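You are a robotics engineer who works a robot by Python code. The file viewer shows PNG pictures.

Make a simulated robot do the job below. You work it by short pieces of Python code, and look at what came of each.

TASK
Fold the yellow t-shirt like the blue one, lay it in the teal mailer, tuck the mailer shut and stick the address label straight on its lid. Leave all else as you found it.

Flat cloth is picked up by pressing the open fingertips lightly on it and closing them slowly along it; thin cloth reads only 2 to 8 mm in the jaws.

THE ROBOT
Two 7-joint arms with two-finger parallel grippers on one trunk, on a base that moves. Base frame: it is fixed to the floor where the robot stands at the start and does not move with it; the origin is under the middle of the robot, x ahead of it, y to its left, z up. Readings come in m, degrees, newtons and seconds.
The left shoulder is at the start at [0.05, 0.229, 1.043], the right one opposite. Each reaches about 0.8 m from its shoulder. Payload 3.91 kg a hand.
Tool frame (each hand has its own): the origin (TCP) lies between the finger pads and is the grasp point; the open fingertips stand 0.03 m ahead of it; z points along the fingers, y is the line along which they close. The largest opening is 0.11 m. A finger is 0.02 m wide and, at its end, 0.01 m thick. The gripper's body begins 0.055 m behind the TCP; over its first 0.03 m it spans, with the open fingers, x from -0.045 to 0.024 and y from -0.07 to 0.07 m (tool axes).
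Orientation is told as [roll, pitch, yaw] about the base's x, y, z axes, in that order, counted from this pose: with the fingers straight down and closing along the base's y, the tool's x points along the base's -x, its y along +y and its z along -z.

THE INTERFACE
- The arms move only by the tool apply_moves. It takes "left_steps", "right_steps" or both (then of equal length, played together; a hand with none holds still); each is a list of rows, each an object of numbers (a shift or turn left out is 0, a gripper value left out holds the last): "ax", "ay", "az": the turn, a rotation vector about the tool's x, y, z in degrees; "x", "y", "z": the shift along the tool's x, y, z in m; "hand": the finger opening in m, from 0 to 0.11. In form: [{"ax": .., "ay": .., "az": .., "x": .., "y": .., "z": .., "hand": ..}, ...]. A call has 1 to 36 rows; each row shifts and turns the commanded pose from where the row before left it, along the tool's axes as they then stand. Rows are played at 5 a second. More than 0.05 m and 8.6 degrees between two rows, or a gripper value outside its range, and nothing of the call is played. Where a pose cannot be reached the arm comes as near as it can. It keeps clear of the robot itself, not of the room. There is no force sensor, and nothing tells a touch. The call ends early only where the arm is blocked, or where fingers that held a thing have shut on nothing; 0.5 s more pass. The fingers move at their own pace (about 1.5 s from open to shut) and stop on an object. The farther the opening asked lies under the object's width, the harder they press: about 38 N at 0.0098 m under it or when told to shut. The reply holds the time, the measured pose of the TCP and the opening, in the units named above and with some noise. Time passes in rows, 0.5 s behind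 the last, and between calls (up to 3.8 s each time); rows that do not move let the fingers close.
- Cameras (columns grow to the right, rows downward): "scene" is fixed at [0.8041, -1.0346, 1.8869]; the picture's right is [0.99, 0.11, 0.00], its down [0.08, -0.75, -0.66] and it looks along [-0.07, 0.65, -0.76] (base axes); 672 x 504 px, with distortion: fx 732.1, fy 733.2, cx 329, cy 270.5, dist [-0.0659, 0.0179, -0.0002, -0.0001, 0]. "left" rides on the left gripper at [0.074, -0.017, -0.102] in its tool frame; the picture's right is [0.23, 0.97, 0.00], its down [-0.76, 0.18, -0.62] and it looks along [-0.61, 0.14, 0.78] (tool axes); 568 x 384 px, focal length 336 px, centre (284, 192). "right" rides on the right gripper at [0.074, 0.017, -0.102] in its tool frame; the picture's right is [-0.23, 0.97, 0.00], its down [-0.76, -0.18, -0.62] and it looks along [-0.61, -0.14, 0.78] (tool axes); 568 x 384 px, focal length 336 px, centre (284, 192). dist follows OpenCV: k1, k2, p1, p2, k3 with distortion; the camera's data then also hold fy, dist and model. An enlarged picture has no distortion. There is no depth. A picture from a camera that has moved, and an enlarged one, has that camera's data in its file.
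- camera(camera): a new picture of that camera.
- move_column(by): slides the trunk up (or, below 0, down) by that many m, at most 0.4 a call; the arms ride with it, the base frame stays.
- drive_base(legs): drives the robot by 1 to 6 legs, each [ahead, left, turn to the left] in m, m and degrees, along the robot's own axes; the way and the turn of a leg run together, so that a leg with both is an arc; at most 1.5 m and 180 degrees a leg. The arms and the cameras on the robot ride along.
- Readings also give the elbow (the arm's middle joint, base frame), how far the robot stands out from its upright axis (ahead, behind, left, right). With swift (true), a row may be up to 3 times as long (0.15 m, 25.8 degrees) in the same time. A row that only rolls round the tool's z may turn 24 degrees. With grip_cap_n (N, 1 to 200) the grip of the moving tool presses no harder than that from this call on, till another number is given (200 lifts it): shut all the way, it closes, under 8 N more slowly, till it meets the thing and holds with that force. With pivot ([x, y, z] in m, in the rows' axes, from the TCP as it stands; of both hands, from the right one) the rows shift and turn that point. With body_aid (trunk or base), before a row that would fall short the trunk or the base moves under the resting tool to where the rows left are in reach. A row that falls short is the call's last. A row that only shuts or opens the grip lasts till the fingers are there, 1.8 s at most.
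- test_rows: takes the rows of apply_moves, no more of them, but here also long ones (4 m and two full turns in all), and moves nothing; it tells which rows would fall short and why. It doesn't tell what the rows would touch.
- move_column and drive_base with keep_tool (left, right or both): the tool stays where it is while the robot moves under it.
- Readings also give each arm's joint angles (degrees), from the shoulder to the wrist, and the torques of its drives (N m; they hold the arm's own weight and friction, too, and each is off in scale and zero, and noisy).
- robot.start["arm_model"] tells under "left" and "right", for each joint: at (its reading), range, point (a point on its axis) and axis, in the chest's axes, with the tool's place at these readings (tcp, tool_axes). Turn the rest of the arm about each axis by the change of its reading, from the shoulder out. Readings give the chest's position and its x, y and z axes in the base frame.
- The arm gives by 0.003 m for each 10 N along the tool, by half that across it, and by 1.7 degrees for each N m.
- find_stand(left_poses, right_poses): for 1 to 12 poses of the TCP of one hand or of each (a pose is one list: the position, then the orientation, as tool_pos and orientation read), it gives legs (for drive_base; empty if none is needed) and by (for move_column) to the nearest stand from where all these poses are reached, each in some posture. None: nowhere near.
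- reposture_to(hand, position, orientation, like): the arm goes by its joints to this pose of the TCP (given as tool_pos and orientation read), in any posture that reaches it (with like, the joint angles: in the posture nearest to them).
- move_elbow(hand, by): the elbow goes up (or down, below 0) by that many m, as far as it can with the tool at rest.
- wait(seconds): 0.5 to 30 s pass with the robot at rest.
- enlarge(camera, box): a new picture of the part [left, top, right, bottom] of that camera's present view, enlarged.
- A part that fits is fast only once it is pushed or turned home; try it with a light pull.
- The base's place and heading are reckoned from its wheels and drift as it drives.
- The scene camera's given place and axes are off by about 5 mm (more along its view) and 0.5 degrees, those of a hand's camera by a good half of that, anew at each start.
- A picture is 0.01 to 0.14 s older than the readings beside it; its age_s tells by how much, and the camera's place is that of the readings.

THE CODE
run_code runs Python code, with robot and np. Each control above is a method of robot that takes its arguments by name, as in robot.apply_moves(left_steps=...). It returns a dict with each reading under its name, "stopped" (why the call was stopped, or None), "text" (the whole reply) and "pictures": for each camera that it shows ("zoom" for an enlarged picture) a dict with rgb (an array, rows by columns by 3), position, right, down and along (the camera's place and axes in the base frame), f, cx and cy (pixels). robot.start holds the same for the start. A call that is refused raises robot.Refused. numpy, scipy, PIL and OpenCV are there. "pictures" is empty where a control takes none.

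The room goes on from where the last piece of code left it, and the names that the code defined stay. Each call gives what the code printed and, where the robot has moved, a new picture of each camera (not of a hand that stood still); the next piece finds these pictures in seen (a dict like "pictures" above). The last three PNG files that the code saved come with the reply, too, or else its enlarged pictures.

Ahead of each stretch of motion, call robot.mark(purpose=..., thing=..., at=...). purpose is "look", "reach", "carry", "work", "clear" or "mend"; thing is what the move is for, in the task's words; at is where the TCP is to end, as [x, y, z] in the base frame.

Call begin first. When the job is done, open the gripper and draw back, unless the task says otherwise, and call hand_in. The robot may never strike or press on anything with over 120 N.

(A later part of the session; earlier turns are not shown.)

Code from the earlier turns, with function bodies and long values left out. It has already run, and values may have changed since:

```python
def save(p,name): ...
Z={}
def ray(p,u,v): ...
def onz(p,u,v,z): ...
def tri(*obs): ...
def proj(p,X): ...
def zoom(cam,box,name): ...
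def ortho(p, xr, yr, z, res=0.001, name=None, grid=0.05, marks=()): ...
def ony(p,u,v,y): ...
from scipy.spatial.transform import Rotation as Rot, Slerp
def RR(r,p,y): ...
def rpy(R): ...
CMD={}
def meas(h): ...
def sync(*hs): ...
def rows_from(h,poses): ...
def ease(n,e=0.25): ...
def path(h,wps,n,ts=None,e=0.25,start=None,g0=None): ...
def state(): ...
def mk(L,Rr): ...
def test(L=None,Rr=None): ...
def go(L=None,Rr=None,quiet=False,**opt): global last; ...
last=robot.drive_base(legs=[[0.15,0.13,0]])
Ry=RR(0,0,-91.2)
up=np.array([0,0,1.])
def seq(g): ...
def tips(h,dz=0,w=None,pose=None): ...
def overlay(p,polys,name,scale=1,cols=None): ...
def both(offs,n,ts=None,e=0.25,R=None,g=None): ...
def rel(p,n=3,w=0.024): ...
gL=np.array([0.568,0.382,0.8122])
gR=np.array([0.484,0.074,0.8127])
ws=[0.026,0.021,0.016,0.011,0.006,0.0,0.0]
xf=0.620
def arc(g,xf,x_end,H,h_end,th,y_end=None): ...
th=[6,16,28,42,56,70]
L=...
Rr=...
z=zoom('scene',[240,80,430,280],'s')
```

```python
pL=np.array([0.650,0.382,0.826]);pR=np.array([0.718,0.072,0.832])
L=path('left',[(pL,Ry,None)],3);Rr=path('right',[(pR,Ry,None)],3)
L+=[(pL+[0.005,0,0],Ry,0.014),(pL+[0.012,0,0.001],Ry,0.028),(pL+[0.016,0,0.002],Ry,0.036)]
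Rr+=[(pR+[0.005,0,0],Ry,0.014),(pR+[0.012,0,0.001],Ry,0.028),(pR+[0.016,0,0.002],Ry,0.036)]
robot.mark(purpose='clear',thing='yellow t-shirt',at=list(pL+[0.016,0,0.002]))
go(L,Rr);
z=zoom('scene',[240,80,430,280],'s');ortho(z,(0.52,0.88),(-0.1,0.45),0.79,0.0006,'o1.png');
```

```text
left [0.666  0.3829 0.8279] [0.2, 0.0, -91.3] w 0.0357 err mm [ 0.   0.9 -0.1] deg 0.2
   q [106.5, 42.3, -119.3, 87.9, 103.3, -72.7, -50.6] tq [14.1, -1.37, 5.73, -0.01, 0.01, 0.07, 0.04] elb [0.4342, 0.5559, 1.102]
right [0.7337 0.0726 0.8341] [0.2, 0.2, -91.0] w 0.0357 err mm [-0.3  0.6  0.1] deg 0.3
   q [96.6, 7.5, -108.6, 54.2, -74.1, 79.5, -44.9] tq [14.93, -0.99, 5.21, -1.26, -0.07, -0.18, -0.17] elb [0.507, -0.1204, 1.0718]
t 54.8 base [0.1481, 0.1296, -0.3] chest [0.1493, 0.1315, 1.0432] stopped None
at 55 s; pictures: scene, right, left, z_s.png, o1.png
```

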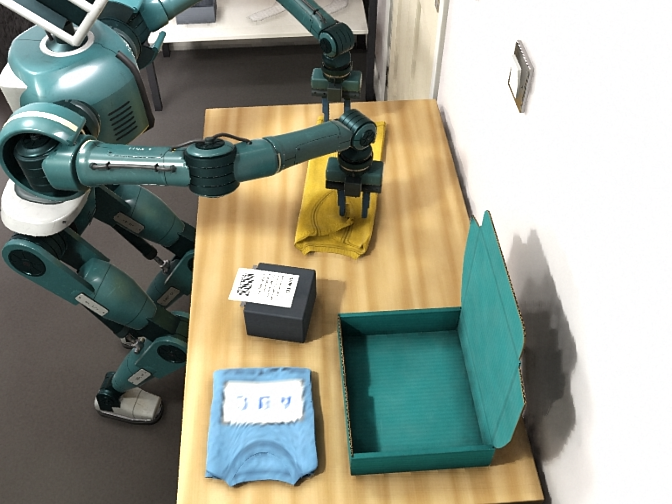

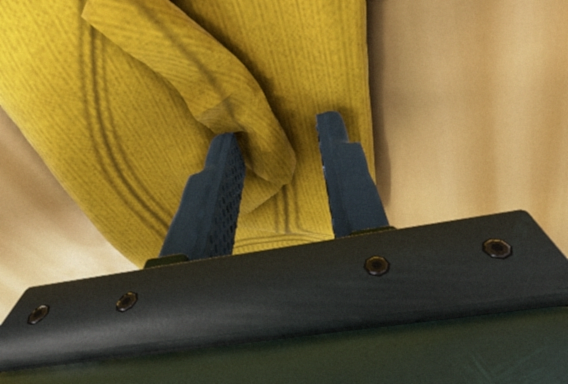

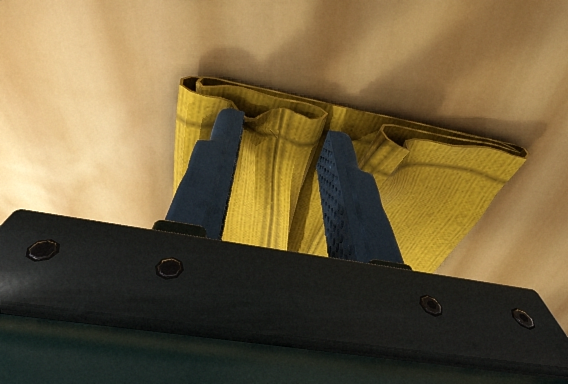

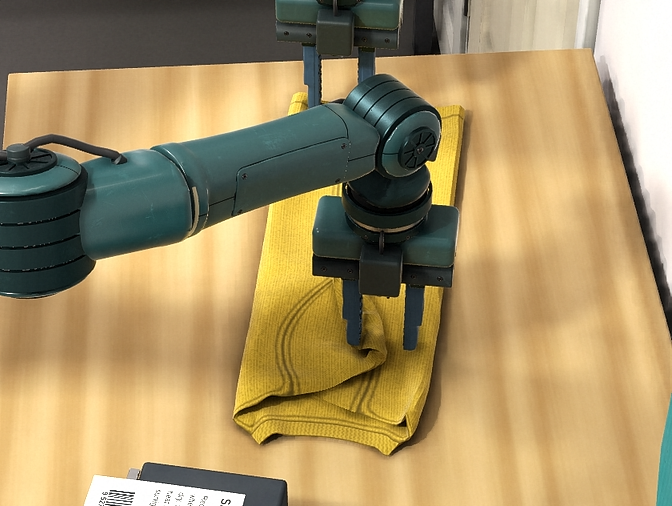

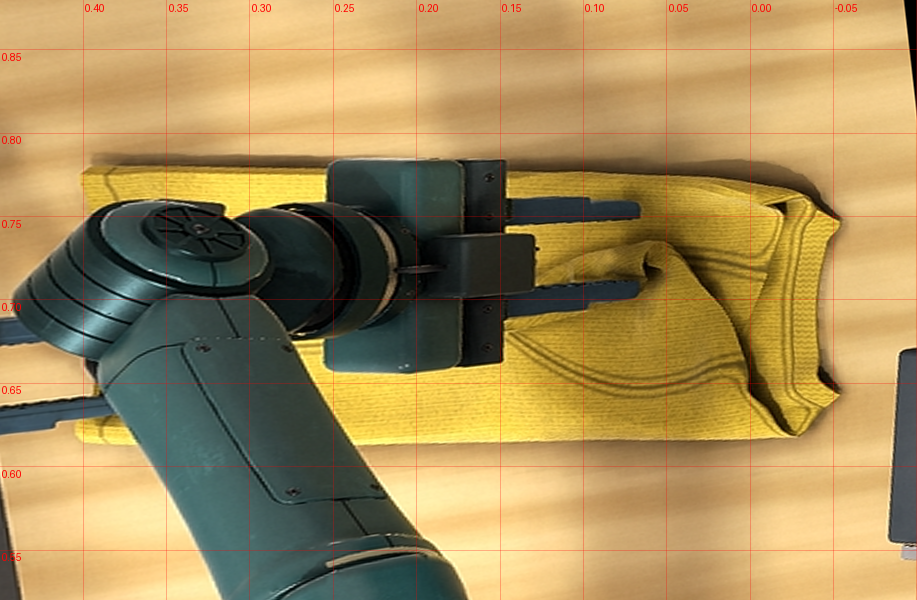

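```python
pL,pR=CMD['left'][0].copy(),CMD['right'][0].copy()
L=path('left',[(pL+[0.004,0,0.02],None,None),(pL+[0.012,0,0.06],None,None)],10,ts=[0.5,1])
Rr=path('right',[(pR+[0.02,0.004,-0.001],None,None),(pR+[0.042,0.008,0.002],None,None),(pR+[0.046,0.008,0.05],None,None)],10,ts=[0.3,0.65,1])
test(L,Rr)
robot.mark(purpose='work',thing='yellow t-shirt',at=list(Rr[-1][0]))
go(L,Rr);
z=zoom('scene',[240,80,430,280],'s');ortho(z,(0.52,0.88),(-0.1,0.45),0.79,0.0006,'o1.png');
```

```text
left_steps 10 max step 0.0108 0.0
right_steps 10 max step 0.017 0.0
every row is in reach
left [0.678  0.3824 0.8887] [0.2, 0.0, -91.3] w 0.0357 err mm [0.  0.4 0.7] deg 0.2
   q [111.9, 40.9, -117.2, 84.3, 107.7, -79.6, -53.3] tq [14.83, -1.63, 5.61, 0.08, 0.03, 0.05, 0.12] elb [0.4319, 0.5501, 1.1259]
right [0.7798 0.0808 0.8843] [0.2, 0.2, -90.9] w 0.0357 err mm [-0.2  0.8  0.3] deg 0.4
   q [95.9, -7.8, -105.9, 19.8, -72.2, 89.7, -62.4] tq [15.75, -0.77, 2.45, -1.33, -0.01, -0.06, -0.15] elb [0.5021, -0.037, 1.069]
t 57.4 base [0.1481, 0.1296, -0.3] chest [0.1493, 0.1315, 1.0428] stopped None
at 57 s; pictures: scene, right, left, z_s.png, o1.png
```

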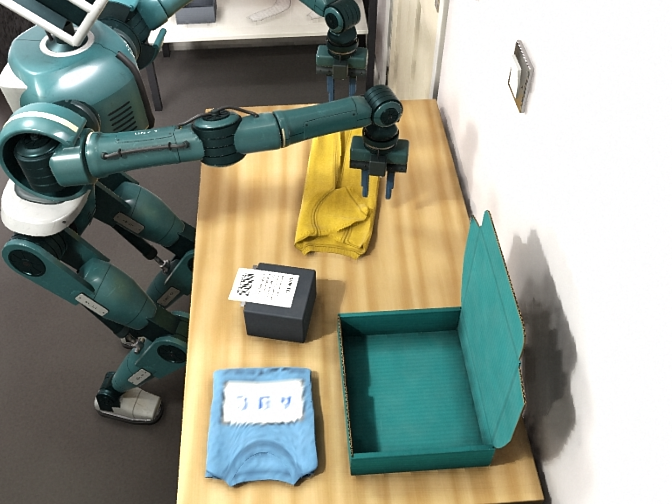

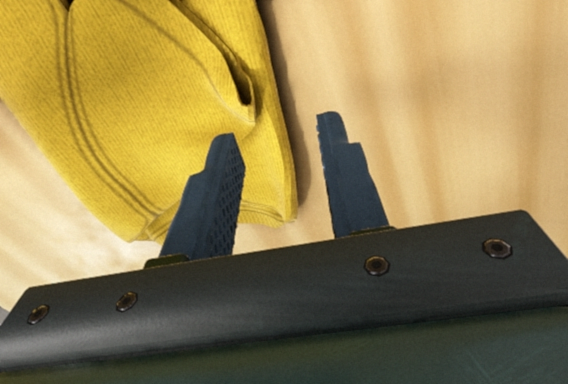

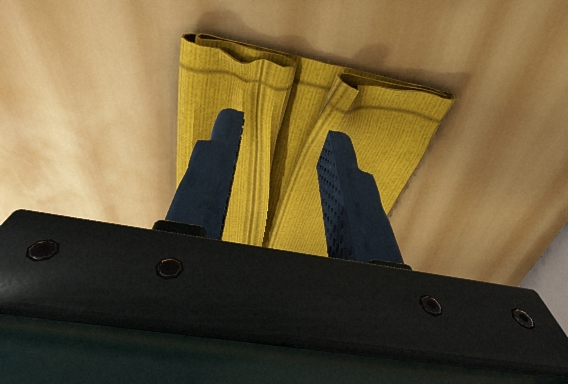

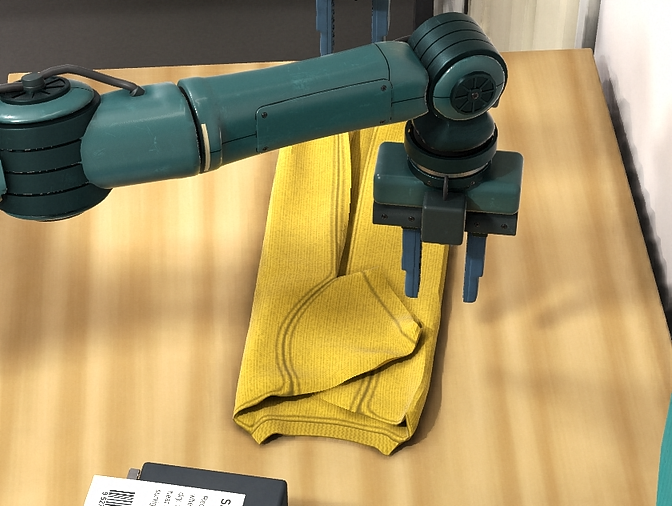

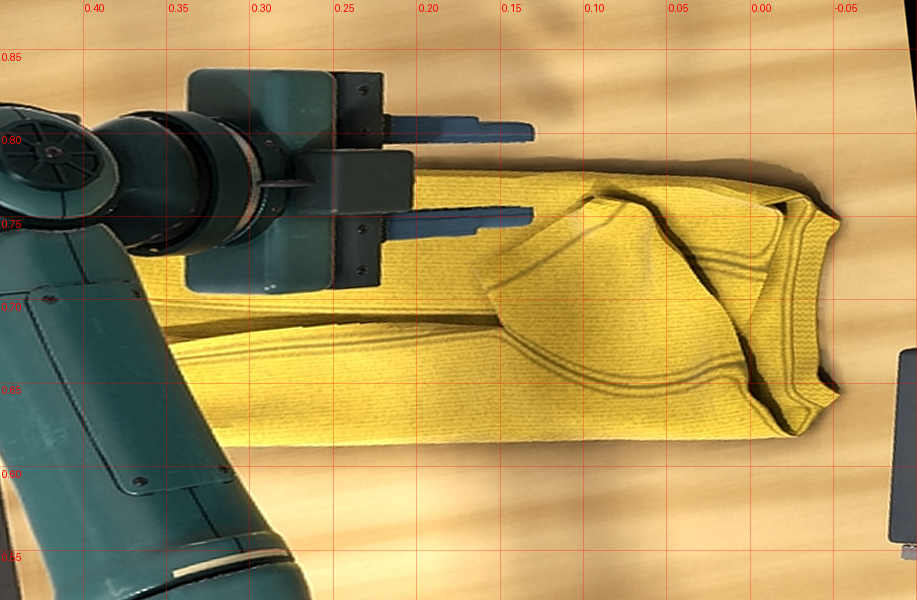

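```python
zoom('scene',[0,120,200,400],'rb');
print('waist front',[ony(seen['scene'],78,205,y) for y in(0.08,0.13,0.18)])
print(robot.find_stand(left_poses=[[0.637,-0.005,0.815,0,-12,0],[0.637,0.0,1.03,0,-12,0],[0.637,0.26,0.83,0,-12,0]],right_poses=[[0.757,-0.005,0.815,0,0,180],[0.757,0.0,1.03,0,0,180],[0.757,0.26,0.83,0,0,180]])['text'])
zoom('scene',[285,185,385,265],'col');
```

```text
waist front [array([0.1083, 0.08  , 0.7465]), array([0.0771, 0.13  , 0.6954]), array([0.0458, 0.18  , 0.6442])]
legs: None
by: None
at 57 s; pictures: scene, z_rb.png, z_col.png
```

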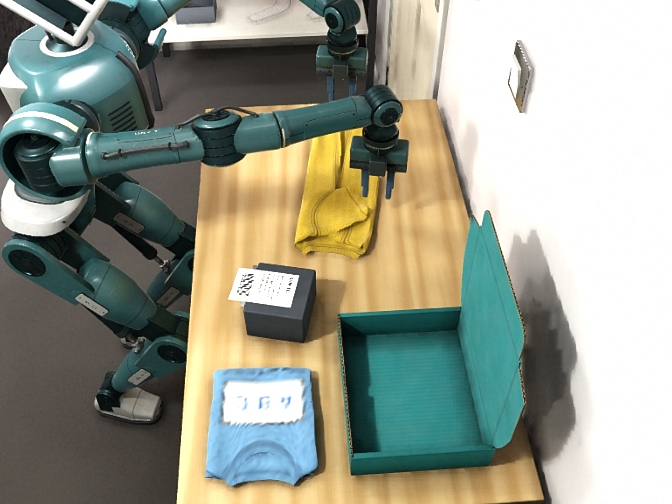

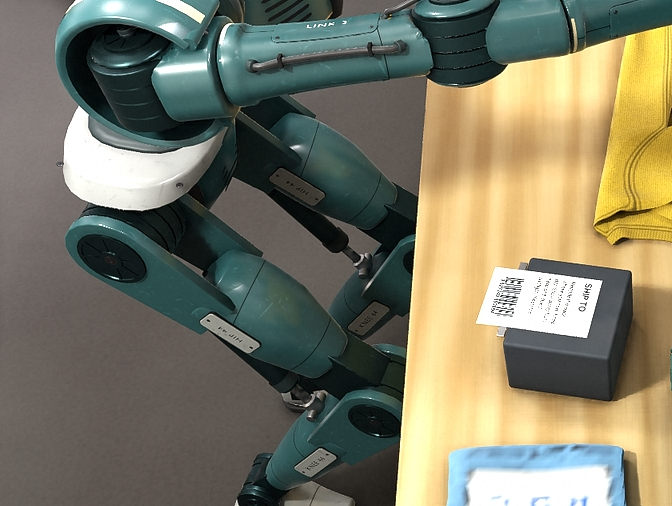

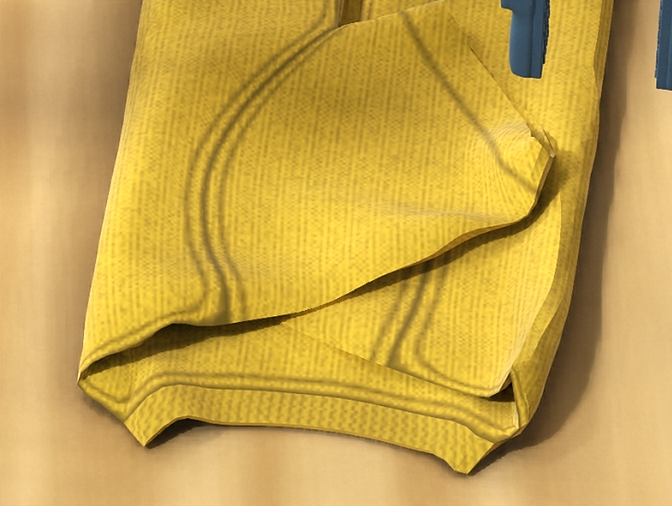

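```python
def fs(**k):
    t=robot.find_stand(**k)['text'].replace('\n',' ');return t
far=lambda yaw,p=0:[[0.757,-0.005,0.815,0,p,yaw],[0.757,0.0,1.03,0,p,yaw],[0.757,0.26,0.83,0,p,yaw]]
near=lambda p:[[0.637,-0.005,0.815,0,p,0],[0.637,0.0,1.03,0,p,0],[0.637,0.26,0.83,0,p,0]]
print('R far only',fs(right_poses=far(180)))
print('L near only',fs(left_poses=near(-12)))
print('L far only',fs(left_poses=far(180)))
for p in(-12,-25,-40):
    print(p,'Rfar',fs(left_poses=near(p),right_poses=far(180)),'| Lfar',fs(right_poses=near(p),left_poses=far(180)))
```

```text
R far only legs: [[0.0, 0.0, 60.0]] by: 0.0
L near only legs: [[0.0, -0.15, 0.0]] by: 0.0
L far only legs: [[0.075, -0.15, 0.0], [0.0, 0.0, -15.0]] by: 0.1
-12 Rfar legs: None by: None | Lfar legs: None by: None
-25 Rfar legs: None by: None | Lfar legs: None by: None
-40 Rfar legs: None by: None | Lfar legs: None by: None
at 57 s; pictures: scene
```

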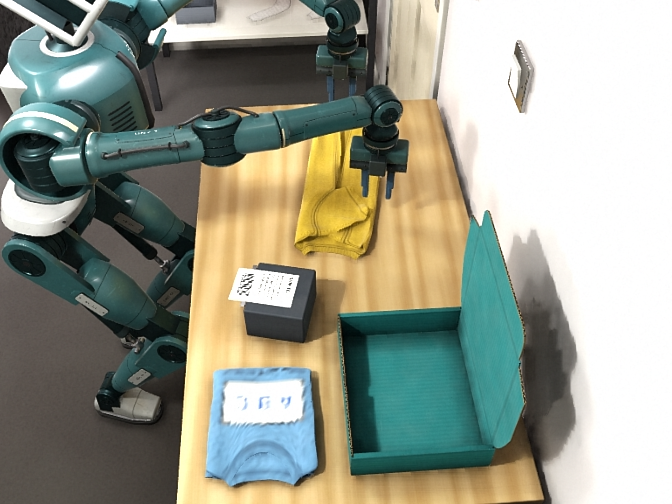

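```python
from scipy.optimize import least_squares
AM=robot.start['arm_model']
def fk(h,q):
    m=AM[h];T=np.eye(4);pts=[]
    for i in range(7):
        a=np.array(m['axis'][i]);a=a/np.linalg.norm(a);p=np.array(m['point'][i])
        pts.append(T[:3,:3]@p+T[:3,3])
        Rm=Rot.from_rotvec(a*np.radians(q[i]-m['at'][i])).as_matrix();M=np.eye(4);M[:3,:3]=Rm;M[:3,3]=p-Rm@p;T=T@M
    return T[:3,:3]@np.array(m['tcp'])+T[:3,3],T[:3,:3]@np.array(m['tool_axes']).T,np.array(pts)
def chest(base):
    x,y,th,z=base;return np.array([x,y,z]),Rot.from_euler('z',th,degrees=True).as_matrix()
def ik(h,p,R,base,q0,elz=0.06):
    c,C=chest(base);pl=C.T@(np.array(p)-c);Rl=C.T@R;rg=np.array(AM[h]['range'])
    q0=np.clip(q0,rg[:,0]+1.01,rg[:,1]-1.01)
    def f(q):
        a,A,pts=fk(h,q)
        return np.r_[(a-pl)*1000,Rot.from_matrix(A.T@Rl).as_rotvec()*200,(q-q0)*0.004,(pts[3][2]-(pts[5][2]*0.5+elz))*2]
    s=least_squares(f,q0,bounds=(rg[:,0]+1,rg[:,1]-1));a,A,pts=fk(h,s.x)
    return s.x,np.linalg.norm(s.fun[:6]),pts@C.T+c
def segd(a,b,c,d):
    t=np.linspace(0,1,25)[:,None];return np.min(np.linalg.norm((a+t*(b-a))[:,None]-(c+t*(d-c))[None],axis=2))
def check(base,Lp,Rp,qL=None,qR=None):
    qL=np.array(last['left_joint angles']) if qL is None else qL;qR=np.array(last['right_joint angles']) if qR is None else qR
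    for a,b in zip(Lp,Rp):
        qL,eL,pL=ik('left',a[:3],RR(*a[3:]),base,qL);qR,eR,pR=ik('right',b[:3],RR(*b[3:]),base,qR)
        print('L',np.round(qL),round(eL,1),'R',np.round(qR),round(eR,1),'clr',round(min(segd(pR[3],pR[5],pL[5],np.array(a[:3])),segd(pL[3],pL[5],pR[5],np.array(b[:3])),segd(pL[3],pL[5],pR[3],pR[5])),3))
for h in('left','right'):
    a,A,pts=fk(h,last[h+'_joint angles']);print(a+last['chest position'],rpy(A),last[h+'_tool_pos'])
for base in [(0.225,0.10,10.3,1.043),(0.225,0.10,10.3,1.10),(0.22,0.09,20,1.09)]:
    print(base);check(base,near(-15),far(180),qR=np.array([100,20,-105,80,-75,80,20.]),qL=np.array([110,20,-110,60,100,-80,80.]))
```

```text
[0.6771 0.3833 0.8887] [  0.1876   0.0001 -91.1791] [0.678, 0.3824, 0.8887]
[0.7797 0.0825 0.8844] [  0.1542   0.2249 -90.8252] [0.7798, 0.0808, 0.8843]
(0.225, 0.1, 10.3, 1.043)
L [ 100.  -17. -107.   80.   88.  -71.   88.] 0.0 R [ 101.   38. -113.   91.  -81.   74.   60.] 0.0 clr 0.144
L [119. -14. -88.  72. 103. -90.  77.] 0.0 R [ 122.   34. -107.   81.  -65.   96.   55.] 0.0 clr 0.127
L [ 101.   32. -108.  115.   79.  -70.   75.] 0.0 R [  97.  -11. -113.   44.  -67.   78.   61.] 0.0 clr 0.144
(0.225, 0.1, 10.3, 1.1)
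L [  94.  -19. -113.   77.   83.  -66.   90.] 0.0 R [  95.   37. -114.   88.  -85.   69.   60.] 0.0 clr 0.146
L [113. -14. -92.  78.  99. -85.  81.] 0.0 R [ 116.   37. -107.   86.  -69.   90.   57.] 0.0 clr 0.133
L [  96.   30. -113.  112.   71.  -65.   78.] 0.0 R [  90.  -12. -115.   41.  -70.   74.   60.] 0.0 clr 0.144
(0.22, 0.09, 20, 1.09)
L [ 71. -22. -90.  72.  56. -86.  74.] 6.3 R [  97.   51. -115.   97.  -88.   70.   65.] 0.0 clr 0.157
L [115. -22. -90.  70. 101. -84.  72.] 3.1 R [ 122.   49. -110.   94.  -70.   93.   62.] 0.0 clr 0.143
L [  96.   19. -111.  103.   77.  -64.   69.] 0.0 R [  94.    4. -114.   56.  -73.   73.   69.] 0.0 clr 0.156
at 57 s; pictures: none, as the robot has not moved
```

```python
def leg_to(x,y,th):
    bx,by,bt=last['robot x, y, heading'];dth=th-bt
    d=Rot.from_euler('z',-bt,degrees=True).apply([x-bx,y-by,0])[:2]
    a=np.radians(dth)
    if abs(a)>1e-4:
        V=np.array([[np.sin(a),-(1-np.cos(a))],[1-np.cos(a),np.sin(a)]])/a;d=np.linalg.solve(V,d)
    return [float(d[0]),float(d[1]),float(dth)]
lg=leg_to(0.24,0.09,8);print(lg)
robot.mark(purpose='reach',thing='yellow t-shirt',at=[0.757,-0.005,0.816])
last=robot.drive_base(legs=[lg],keep_tool='both');sync();state()
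```

```text
[0.08911157484517529, -0.04572119067658795, 8.3]
left [0.682  0.3836 0.8884] [0.2, 0.1, -91.1] w 0.0357 err mm [0. 0. 0.] deg 0.0
   q [115.3, 44.8, -117.7, 99.6, 106.0, -78.2, -50.4] tq [12.94, -1.35, 5.76, 0.09, 0.03, 0.05, 0.09] elb [0.445, 0.561, 1.134]
right [0.7839 0.0813 0.884 ] [0.2, 0.2, -91.3] w 0.0357 err mm [0. 0. 0.] deg 0.0
   q [105.3, 19.8, -108.3, 77.1, -72.9, 80.7, -27.0] tq [13.7, -1.11, 6.32, -1.24, -0.02, -0.1, -0.16] elb [0.6259, -0.1719, 1.1151]
t 60.1 base [0.2452, 0.0914, 8.4] chest [0.2451, 0.093, 1.0425] stopped None
at 60 s; pictures: scene, right, left
```

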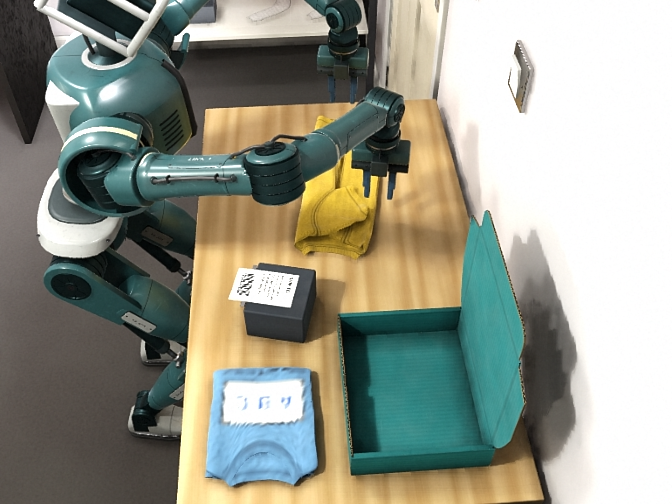

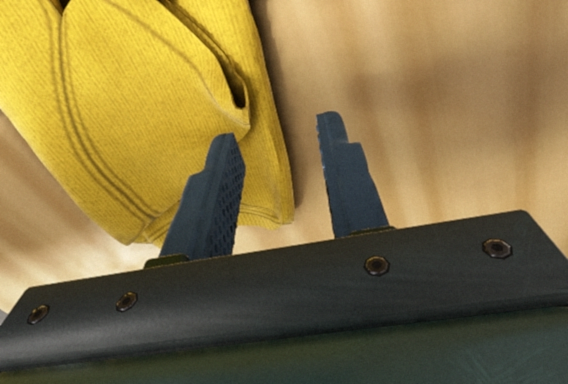

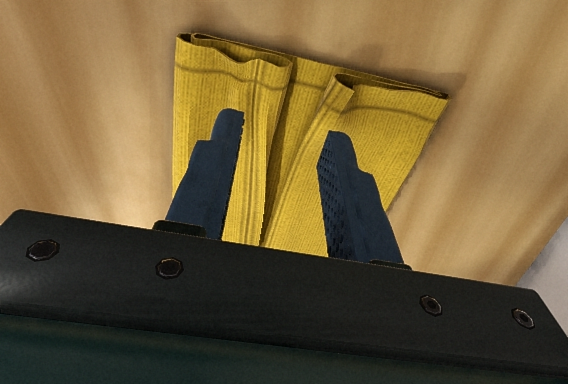

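```python
RN=RR(0,-14,0);RF=RR(0,0,-179.9)
def tipto(t,R): return np.array(t,float)-R[:,2]*0.03   # TCP for a given fingertip centre
tL=np.array([0.636,-0.008,0.7885]);tR=np.array([0.756,-0.005,0.786])
gL=tipto(tL,RN);gR=tipto(tR,RF)
L=path('left',[(gL+[-0.01,0.12,0.07],RR(0,-12,-15),0.047),(gL+0.035*up,RN,0.047)],22,ts=[0.7,1])
Rr=path('right',[(gR+[0.01,0.01,0.06],RR(0,0,-172),0.047),(gR+0.035*up,RF,0.047)],22,ts=[0.7,1])
offs=[[0,0,0],[0,0,0.1],[0,0.01,0.2],[0,0.12,0.16],[0,0.22,0.03],[0,0.27,0.03]]
test(L+[(gL+o,RN,None) for o in np.array(offs)],Rr+[(gR+o,RF,None) for o in np.array(offs)])
```

```text
left_steps 28 max step 0.164 6.09
right_steps 28 max step 0.164 6.39
every row is in reach
at 60 s; pictures: scene
```

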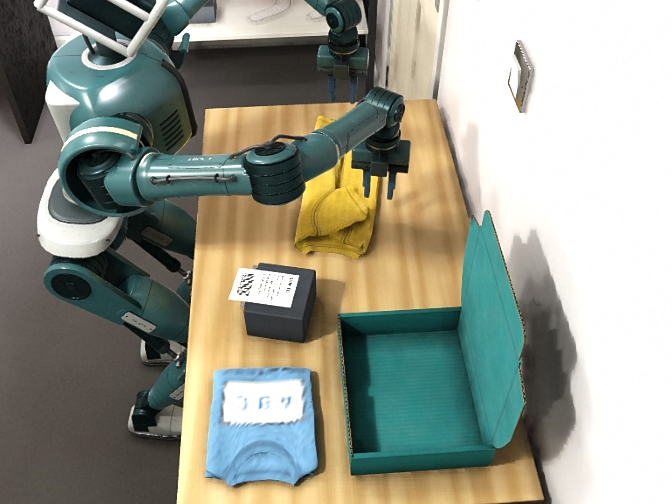

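```python
robot.mark(purpose='reach',thing='yellow t-shirt',at=list(gR))
go(L,Rr);
z=zoom('scene',[260,130,420,280],'s')
overlay(z,tips('left')+tips('right')+tips('left',-0.035)+tips('right',-0.035),'ov_s.png',2,['red']*4+['blue']*4)
for h in('left','right'):
    overlay(seen.get(h) if False else last['pictures'][h],tips(h)+tips(h,-0.035),f'ov_{h}.png',2,['red','red','blue','blue'])
```

```text
left [ 0.6289 -0.0082  0.8518] [0.3, -13.9, 0.0] w 0.0476 err mm [ 0.2 -0.2 -0.8] deg 0.3
   q [117.2, -16.9, -113.7, 88.6, 104.7, -61.8, 91.4] tq [11.48, 4.76, 4.4, -0.75, -0.23, 0.07, 0.01] elb [0.5381, 0.2569, 1.1679]
right [ 0.756  -0.0051  0.851 ] [-0.1, 0.1, -179.8] w 0.0476 err mm [ 0.  -0.1 -0. ] deg 0.2
   q [111.0, 34.0, -119.6, 94.1, -73.2, 71.9, 60.9] tq [12.13, -1.32, 6.33, -1.25, -0.06, -0.15, -0.17] elb [0.5998, -0.248, 1.128]
t 65.0 base [0.2454, 0.0913, 8.4] chest [0.2453, 0.0931, 1.0416] stopped None
Traceback (most recent call last):
  File "code31", line 6, in <module>
    overlay(seen.get(h) if False else last['pictures'][h],tips(h)+tips(h,-0.035),f'ov_{h}.png',2,['red','red','blue','blue'])
                                      ~~~~~~~~~~~~~~~~^^^
KeyError: 'left'
at 65 s; pictures: scene, right, left, z_s.png, ov_s.png
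```

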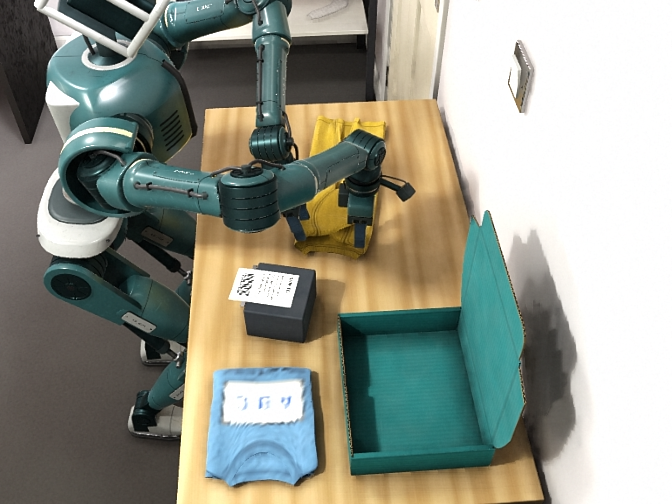

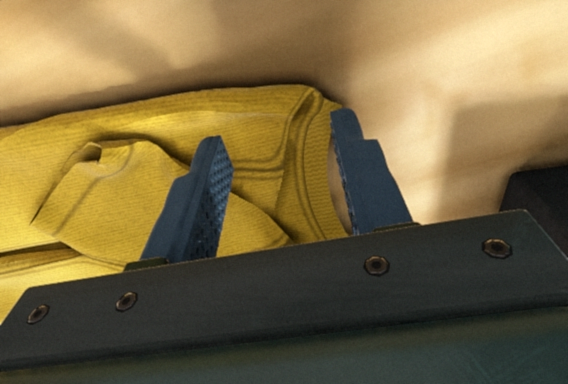

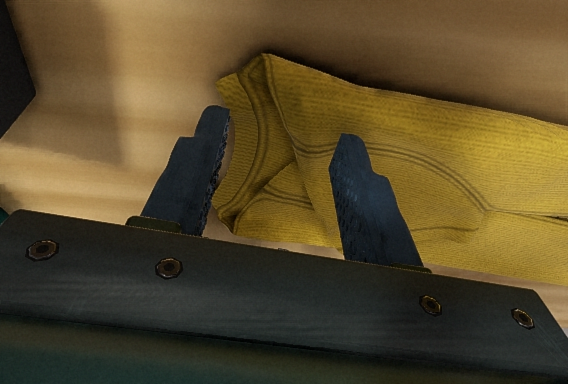

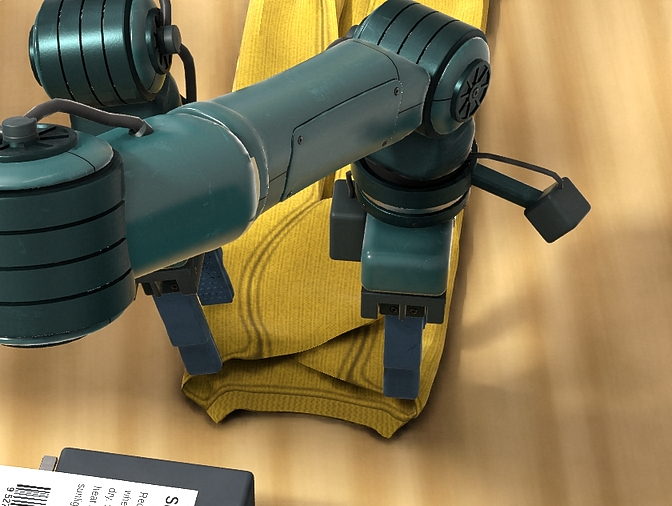

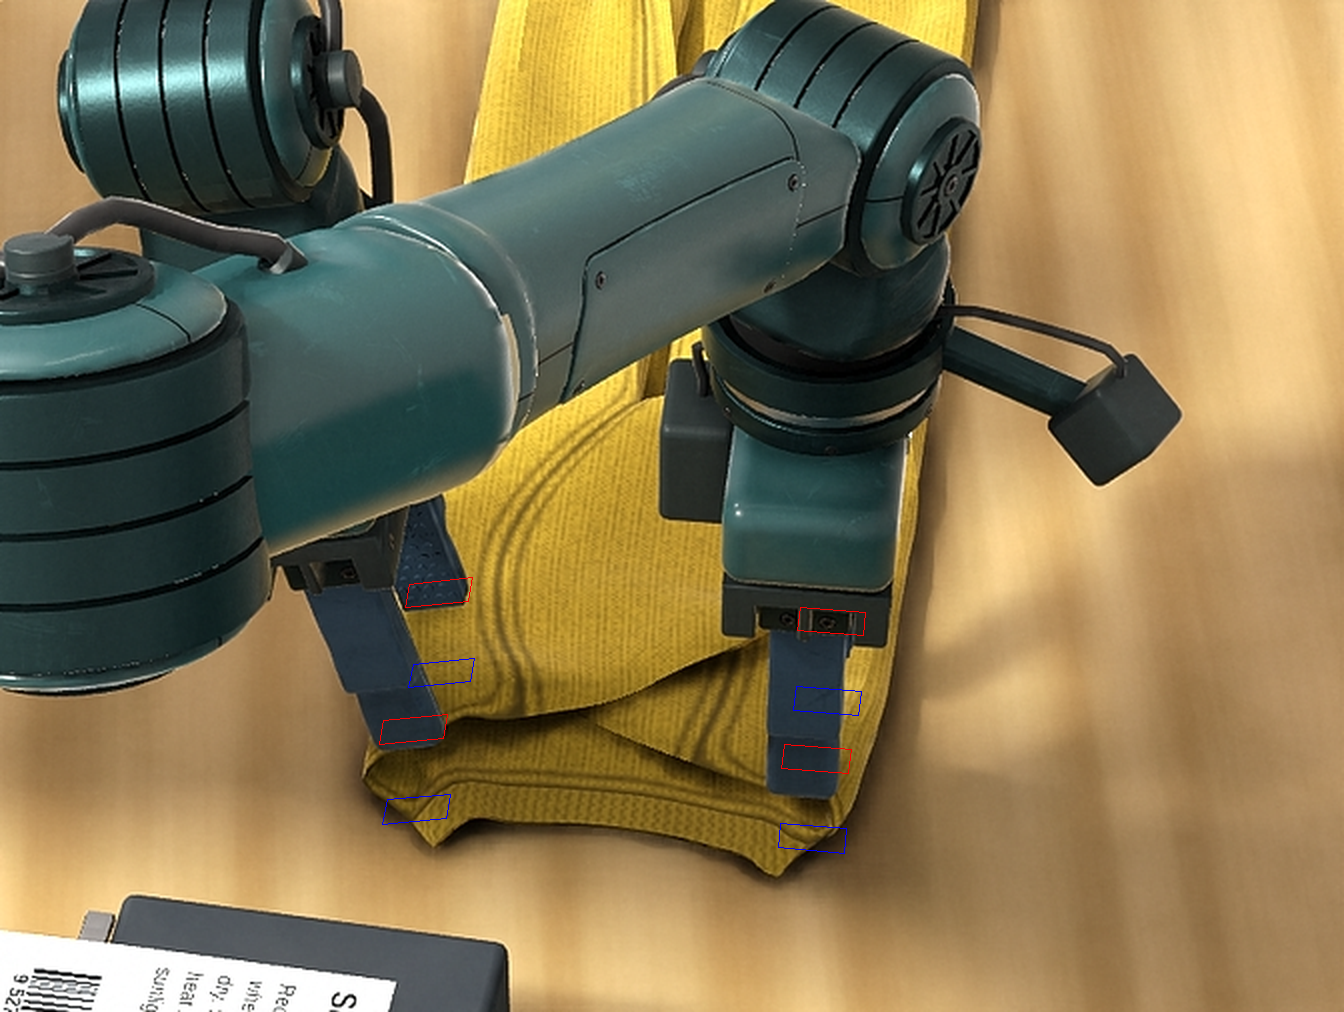

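```python
for h in('left','right'):
    overlay(seen[h],tips(h)+tips(h,-0.035),f'ov_{h}.png',2,['red','red','blue','blue'])
```

```text
at 65 s; pictures: ov_left.png, ov_right.png
```

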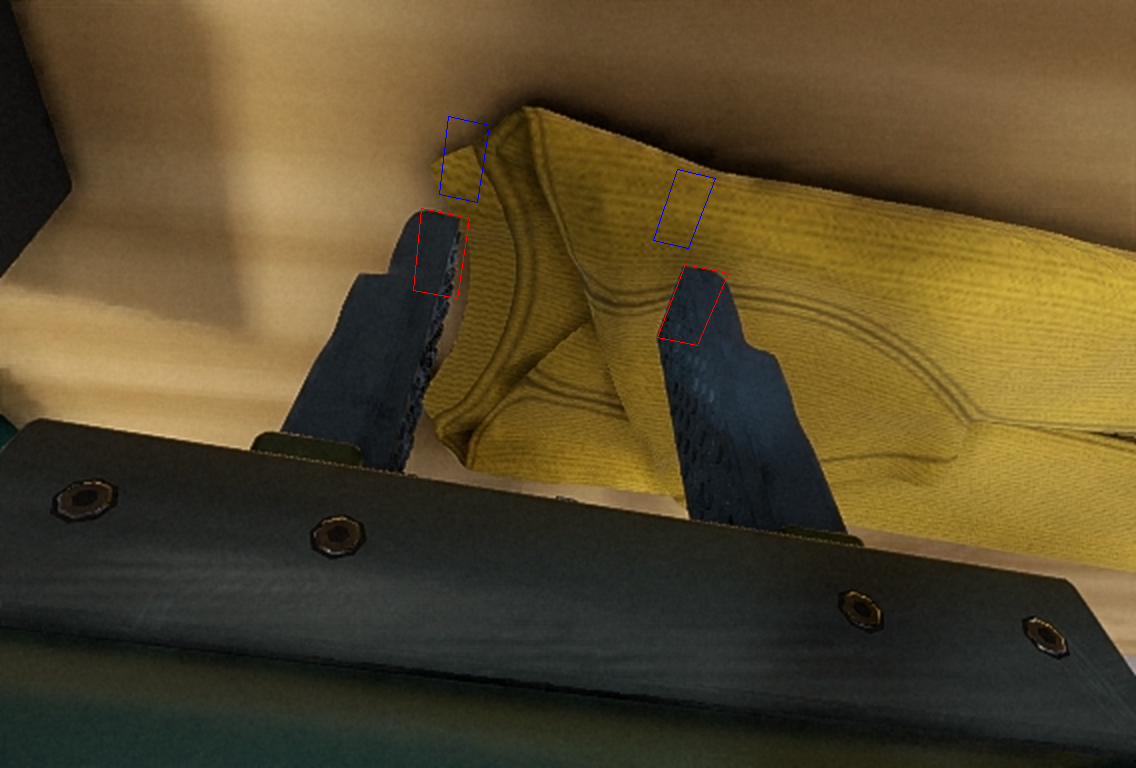

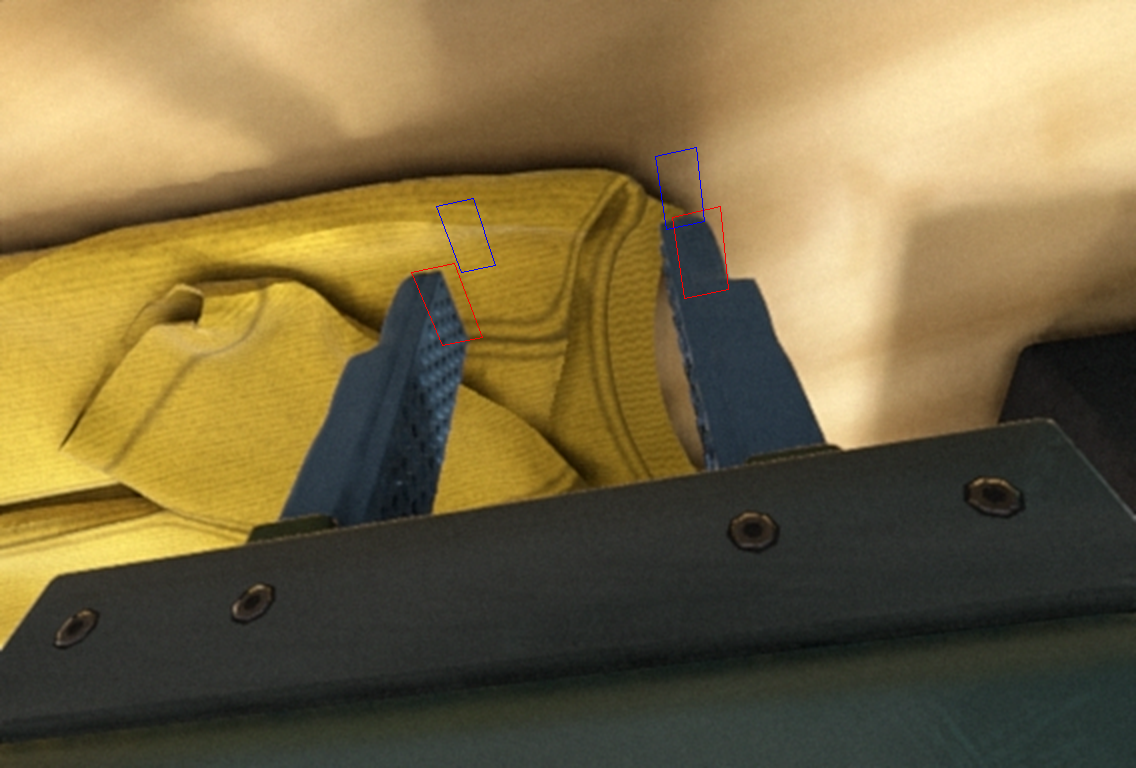

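```python
tL=np.array([0.641,-0.011,0.7855]);tR=np.array([0.754,-0.007,0.783])
gL=tipto(tL,RN);gR=tipto(tR,RF)
L=path('left',[(gL+0.015*up,RN,0.042),(gL,RN,0.042)],7,ts=[0.6,1]);Rr=path('right',[(gR+0.015*up,RF,0.042),(gR,RF,0.042)],7,ts=[0.6,1])
go(L,Rr);
```

```text
left [ 0.6338 -0.0111  0.816 ] [0.2, -14.0, 0.0] w 0.0418 err mm [ 0.1 -0.1  1.4] deg 0.2
   q [107.9, -17.0, -113.2, 86.3, 95.5, -64.3, 93.5] tq [11.45, 2.07, 4.18, -0.12, 0.09, 0.08, 0.1] elb [0.5539, 0.259, 1.125]
right [ 0.7544 -0.0066  0.8169] [-0.4, 0.3, -179.7] w 0.0411 err mm [0.4 0.4 3.9] deg 0.5
   q [107.4, 33.8, -121.2, 94.3, -76.2, 67.8, 61.7] tq [9.01, -1.38, 4.17, -0.4, -0.27, -0.28, -0.13] elb [0.605, -0.2468, 1.113]
t 66.7 base [0.2453, 0.0913, 8.4] chest [0.2446, 0.093, 1.0432] stopped None
at 67 s; pictures: scene, right, left
```

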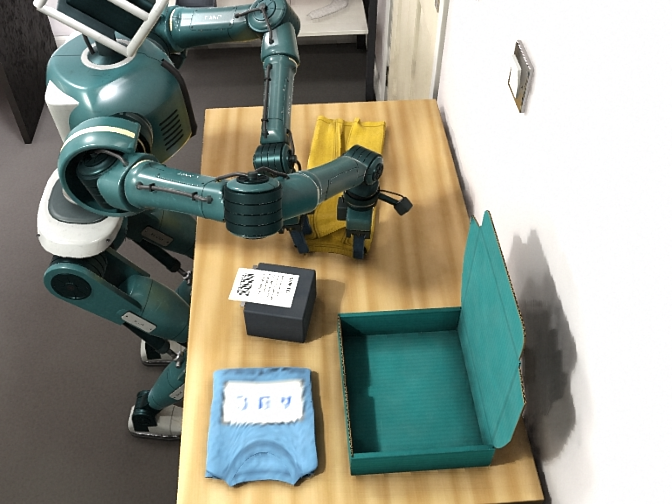

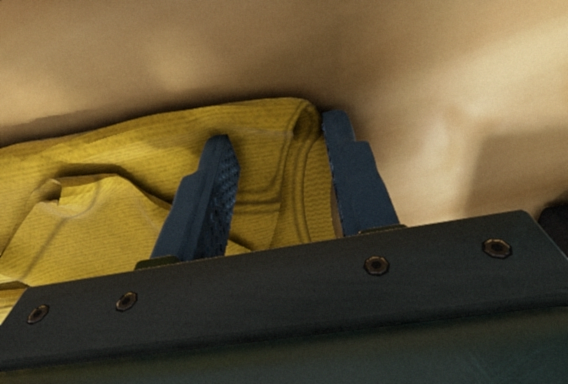

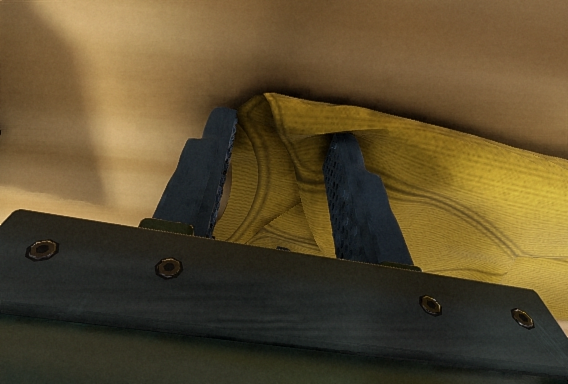

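```python
gL[2]-=0.0008;gR[2]+=0.0012
ws=[0.037,0.032,0.027,0.022,0.017,0.012,0.006,0.0,0.0]
lift=[[0,0.001,0.005],[0,0.003,0.016],[0,0.007,0.033],[0,0.011,0.052],[0,0.014,0.068],[0,0.015,0.076]]
L=[(gL,RN,w) for w in ws]+[(gL+o,RN,0) for o in np.array(lift)]
Rr=[(gR,RF,w) for w in ws]+[(gR+o,RF,0) for o in np.array(lift)]
robot.mark(purpose='work',thing='yellow t-shirt',at=list(gR+[0,0.24,0.02]))
go(L,Rr);
z=zoom('scene',[260,100,420,280],'s')
```

```text
left [0.6335 0.004  0.8895] [0.2, -14.1, -0.1] w 0.0027 err mm [-0.2  0.  -0.3] deg 0.2
   q [114.9, -11.3, -106.0, 90.0, 101.0, -70.4, 90.1] tq [11.81, 3.46, 4.88, -0.86, -0.14, 0.1, 0.06] elb [0.5451, 0.287, 1.164]
right [0.7535 0.0078 0.8906] [0.0, 0.0, -179.7] w 0.0034 err mm [-0.5 -0.2  0.4] deg 0.2
   q [114.7, 32.3, -117.9, 93.1, -69.5, 75.7, 61.1] tq [12.89, -1.2, 6.28, -1.31, -0.13, -0.17, -0.08] elb [0.5972, -0.24, 1.1478]
t 76.3 base [0.2454, 0.0913, 8.4] chest [0.2454, 0.0931, 1.0428] stopped None
at 76 s; pictures: scene, right, left, z_s.png
```

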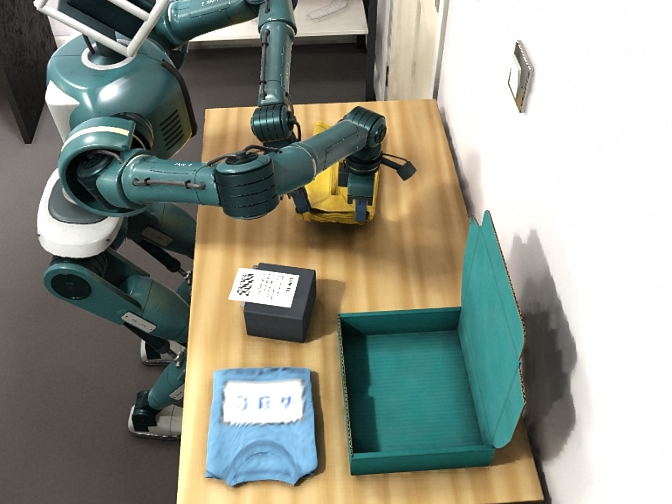

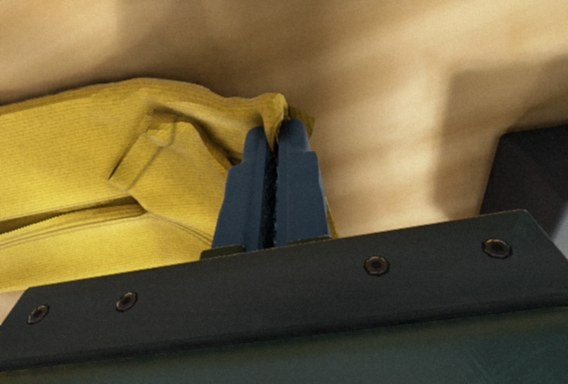

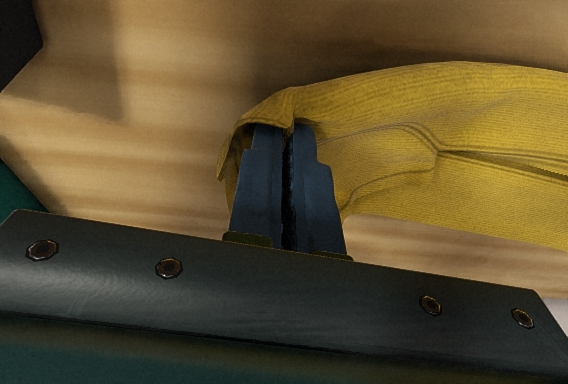

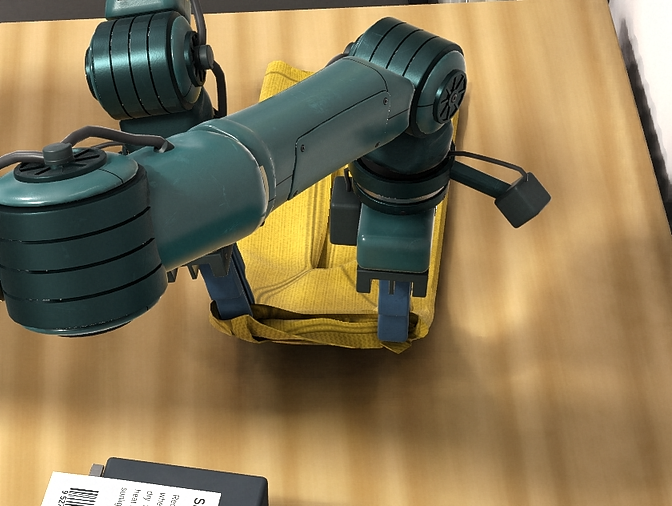

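```python
zoom('left',[190,60,400,240],'a');zoom('right',[190,60,400,240],'b2');zoom('scene',[285,175,390,240],'s');
```

```text
at 76 s; pictures: z_a.png, z_b2.png, z_s.png
```

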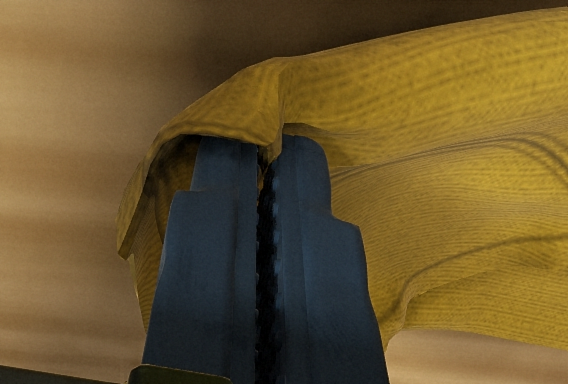

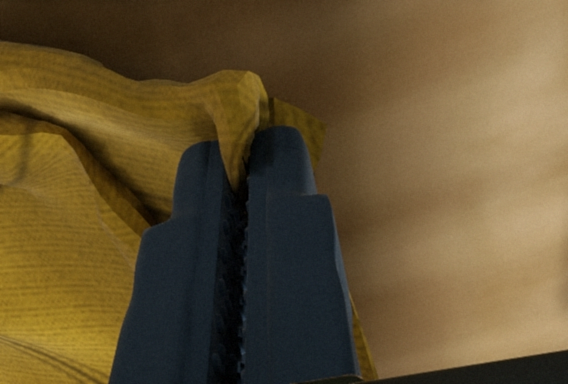

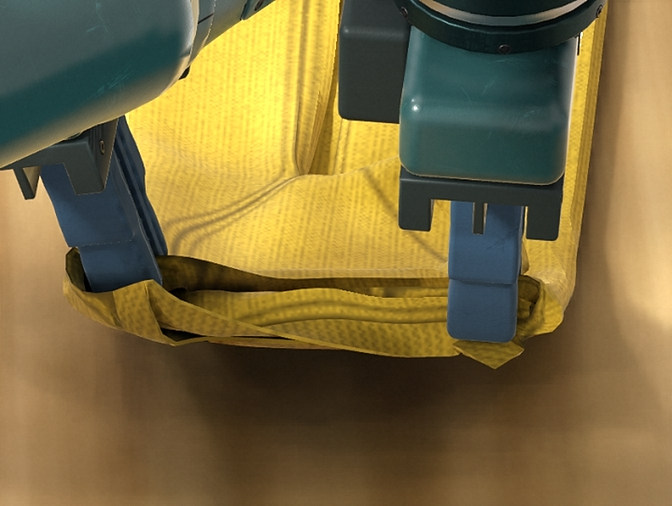

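```python
def both2(offs,n,ts=None,e=0.25,g=None):
    return (path('left',[(gL+np.array(o),None,g) for o in offs],n,ts,e),path('right',[(gR+np.array(o),None,g) for o in offs],n,ts,e))
L,Rr=both2([[0,0.016,0.15],[0,0.016,0.22]],11)
test(L,Rr)
go(L,Rr);
z=zoom('scene',[260,60,420,280],'s')
```

```text
left_steps 11 max step 0.0159 0.0
right_steps 11 max step 0.0159 0.0
every row is in reach
left [0.6335 0.0047 1.0332] [0.2, -14.0, -0.2] w 0.0027 err mm [-0.2 -0.3 -0.6] deg 0.2
   q [125.0, -8.6, -92.8, 80.9, 111.6, -85.8, 80.4] tq [12.02, 4.1, 4.9, -1.24, -0.22, 0.15, 0.1] elb [0.5181, 0.297, 1.2159]
right [0.754  0.009  1.0343] [0.0, 0.0, -179.7] w 0.0034 err mm [ 0.  -0.   0.1] deg 0.2
   q [125.3, 30.1, -109.8, 83.2, -60.2, 93.1, 56.4] tq [12.28, -2.06, 5.87, -1.92, -0.11, -0.18, -0.1] elb [0.5751, -0.2318, 1.1981]
t 79.0 base [0.2454, 0.0913, 8.4] chest [0.2454, 0.0931, 1.043] stopped None
at 79 s; pictures: scene, right, left, z_s.png
```

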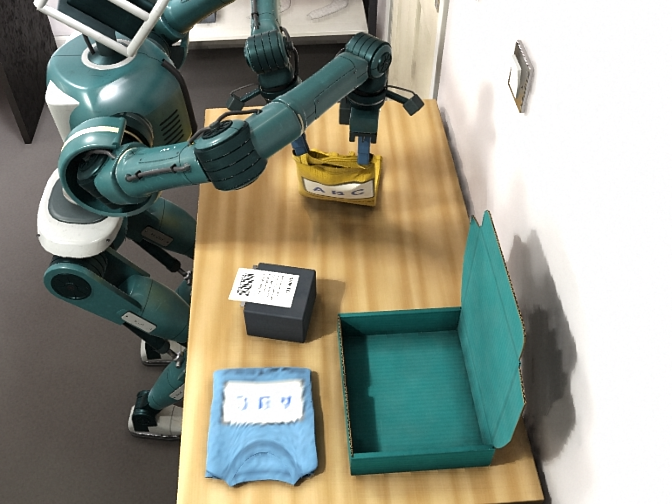

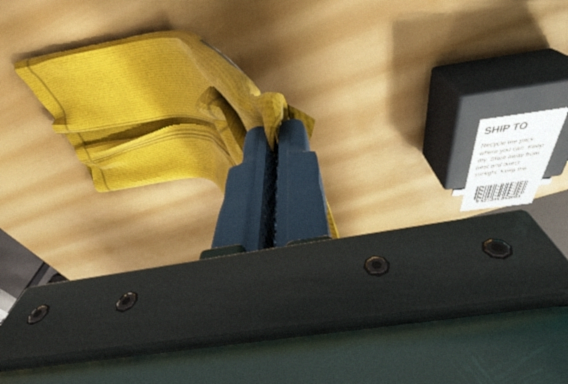

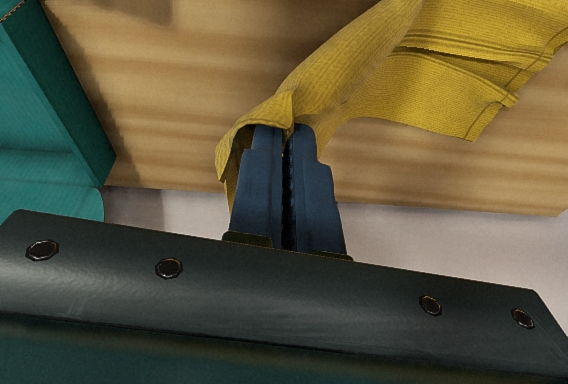

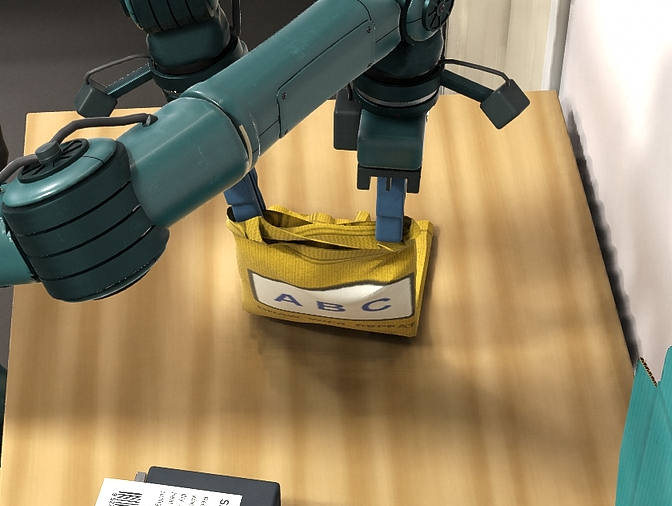

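```python
P2=dict(seen)
print('R cam hem far',onz(seen['right'],14,65,0.79),'near',onz(seen['right'],96,192,0.79))
print('L cam hem far',onz(seen['left'],476,140,0.79))
print('scene hem far',onz(Z['s'],431,222,0.79),'bottom of bend',onz(Z['s'],416,337,0.80),onz(Z['s'],243,318,0.80))
zoom('right',[400,30,568,220],'Rlab2');zoom('left',[0,0,200,230],'Lbox');zoom('right',[0,10,290,210],'a');
```

```text
R cam hem far [0.779  0.2838 0.79  ] near [0.6133 0.2952 0.79  ]
L cam hem far [0.7764 0.2725 0.79  ]
scene hem far [0.7783 0.2713 0.79  ] bottom of bend [0.7754 0.0941 0.8   ] [0.6119 0.1014 0.8   ]
at 79 s; pictures: z_Rlab2.png, z_Lbox.png, z_a.png
```

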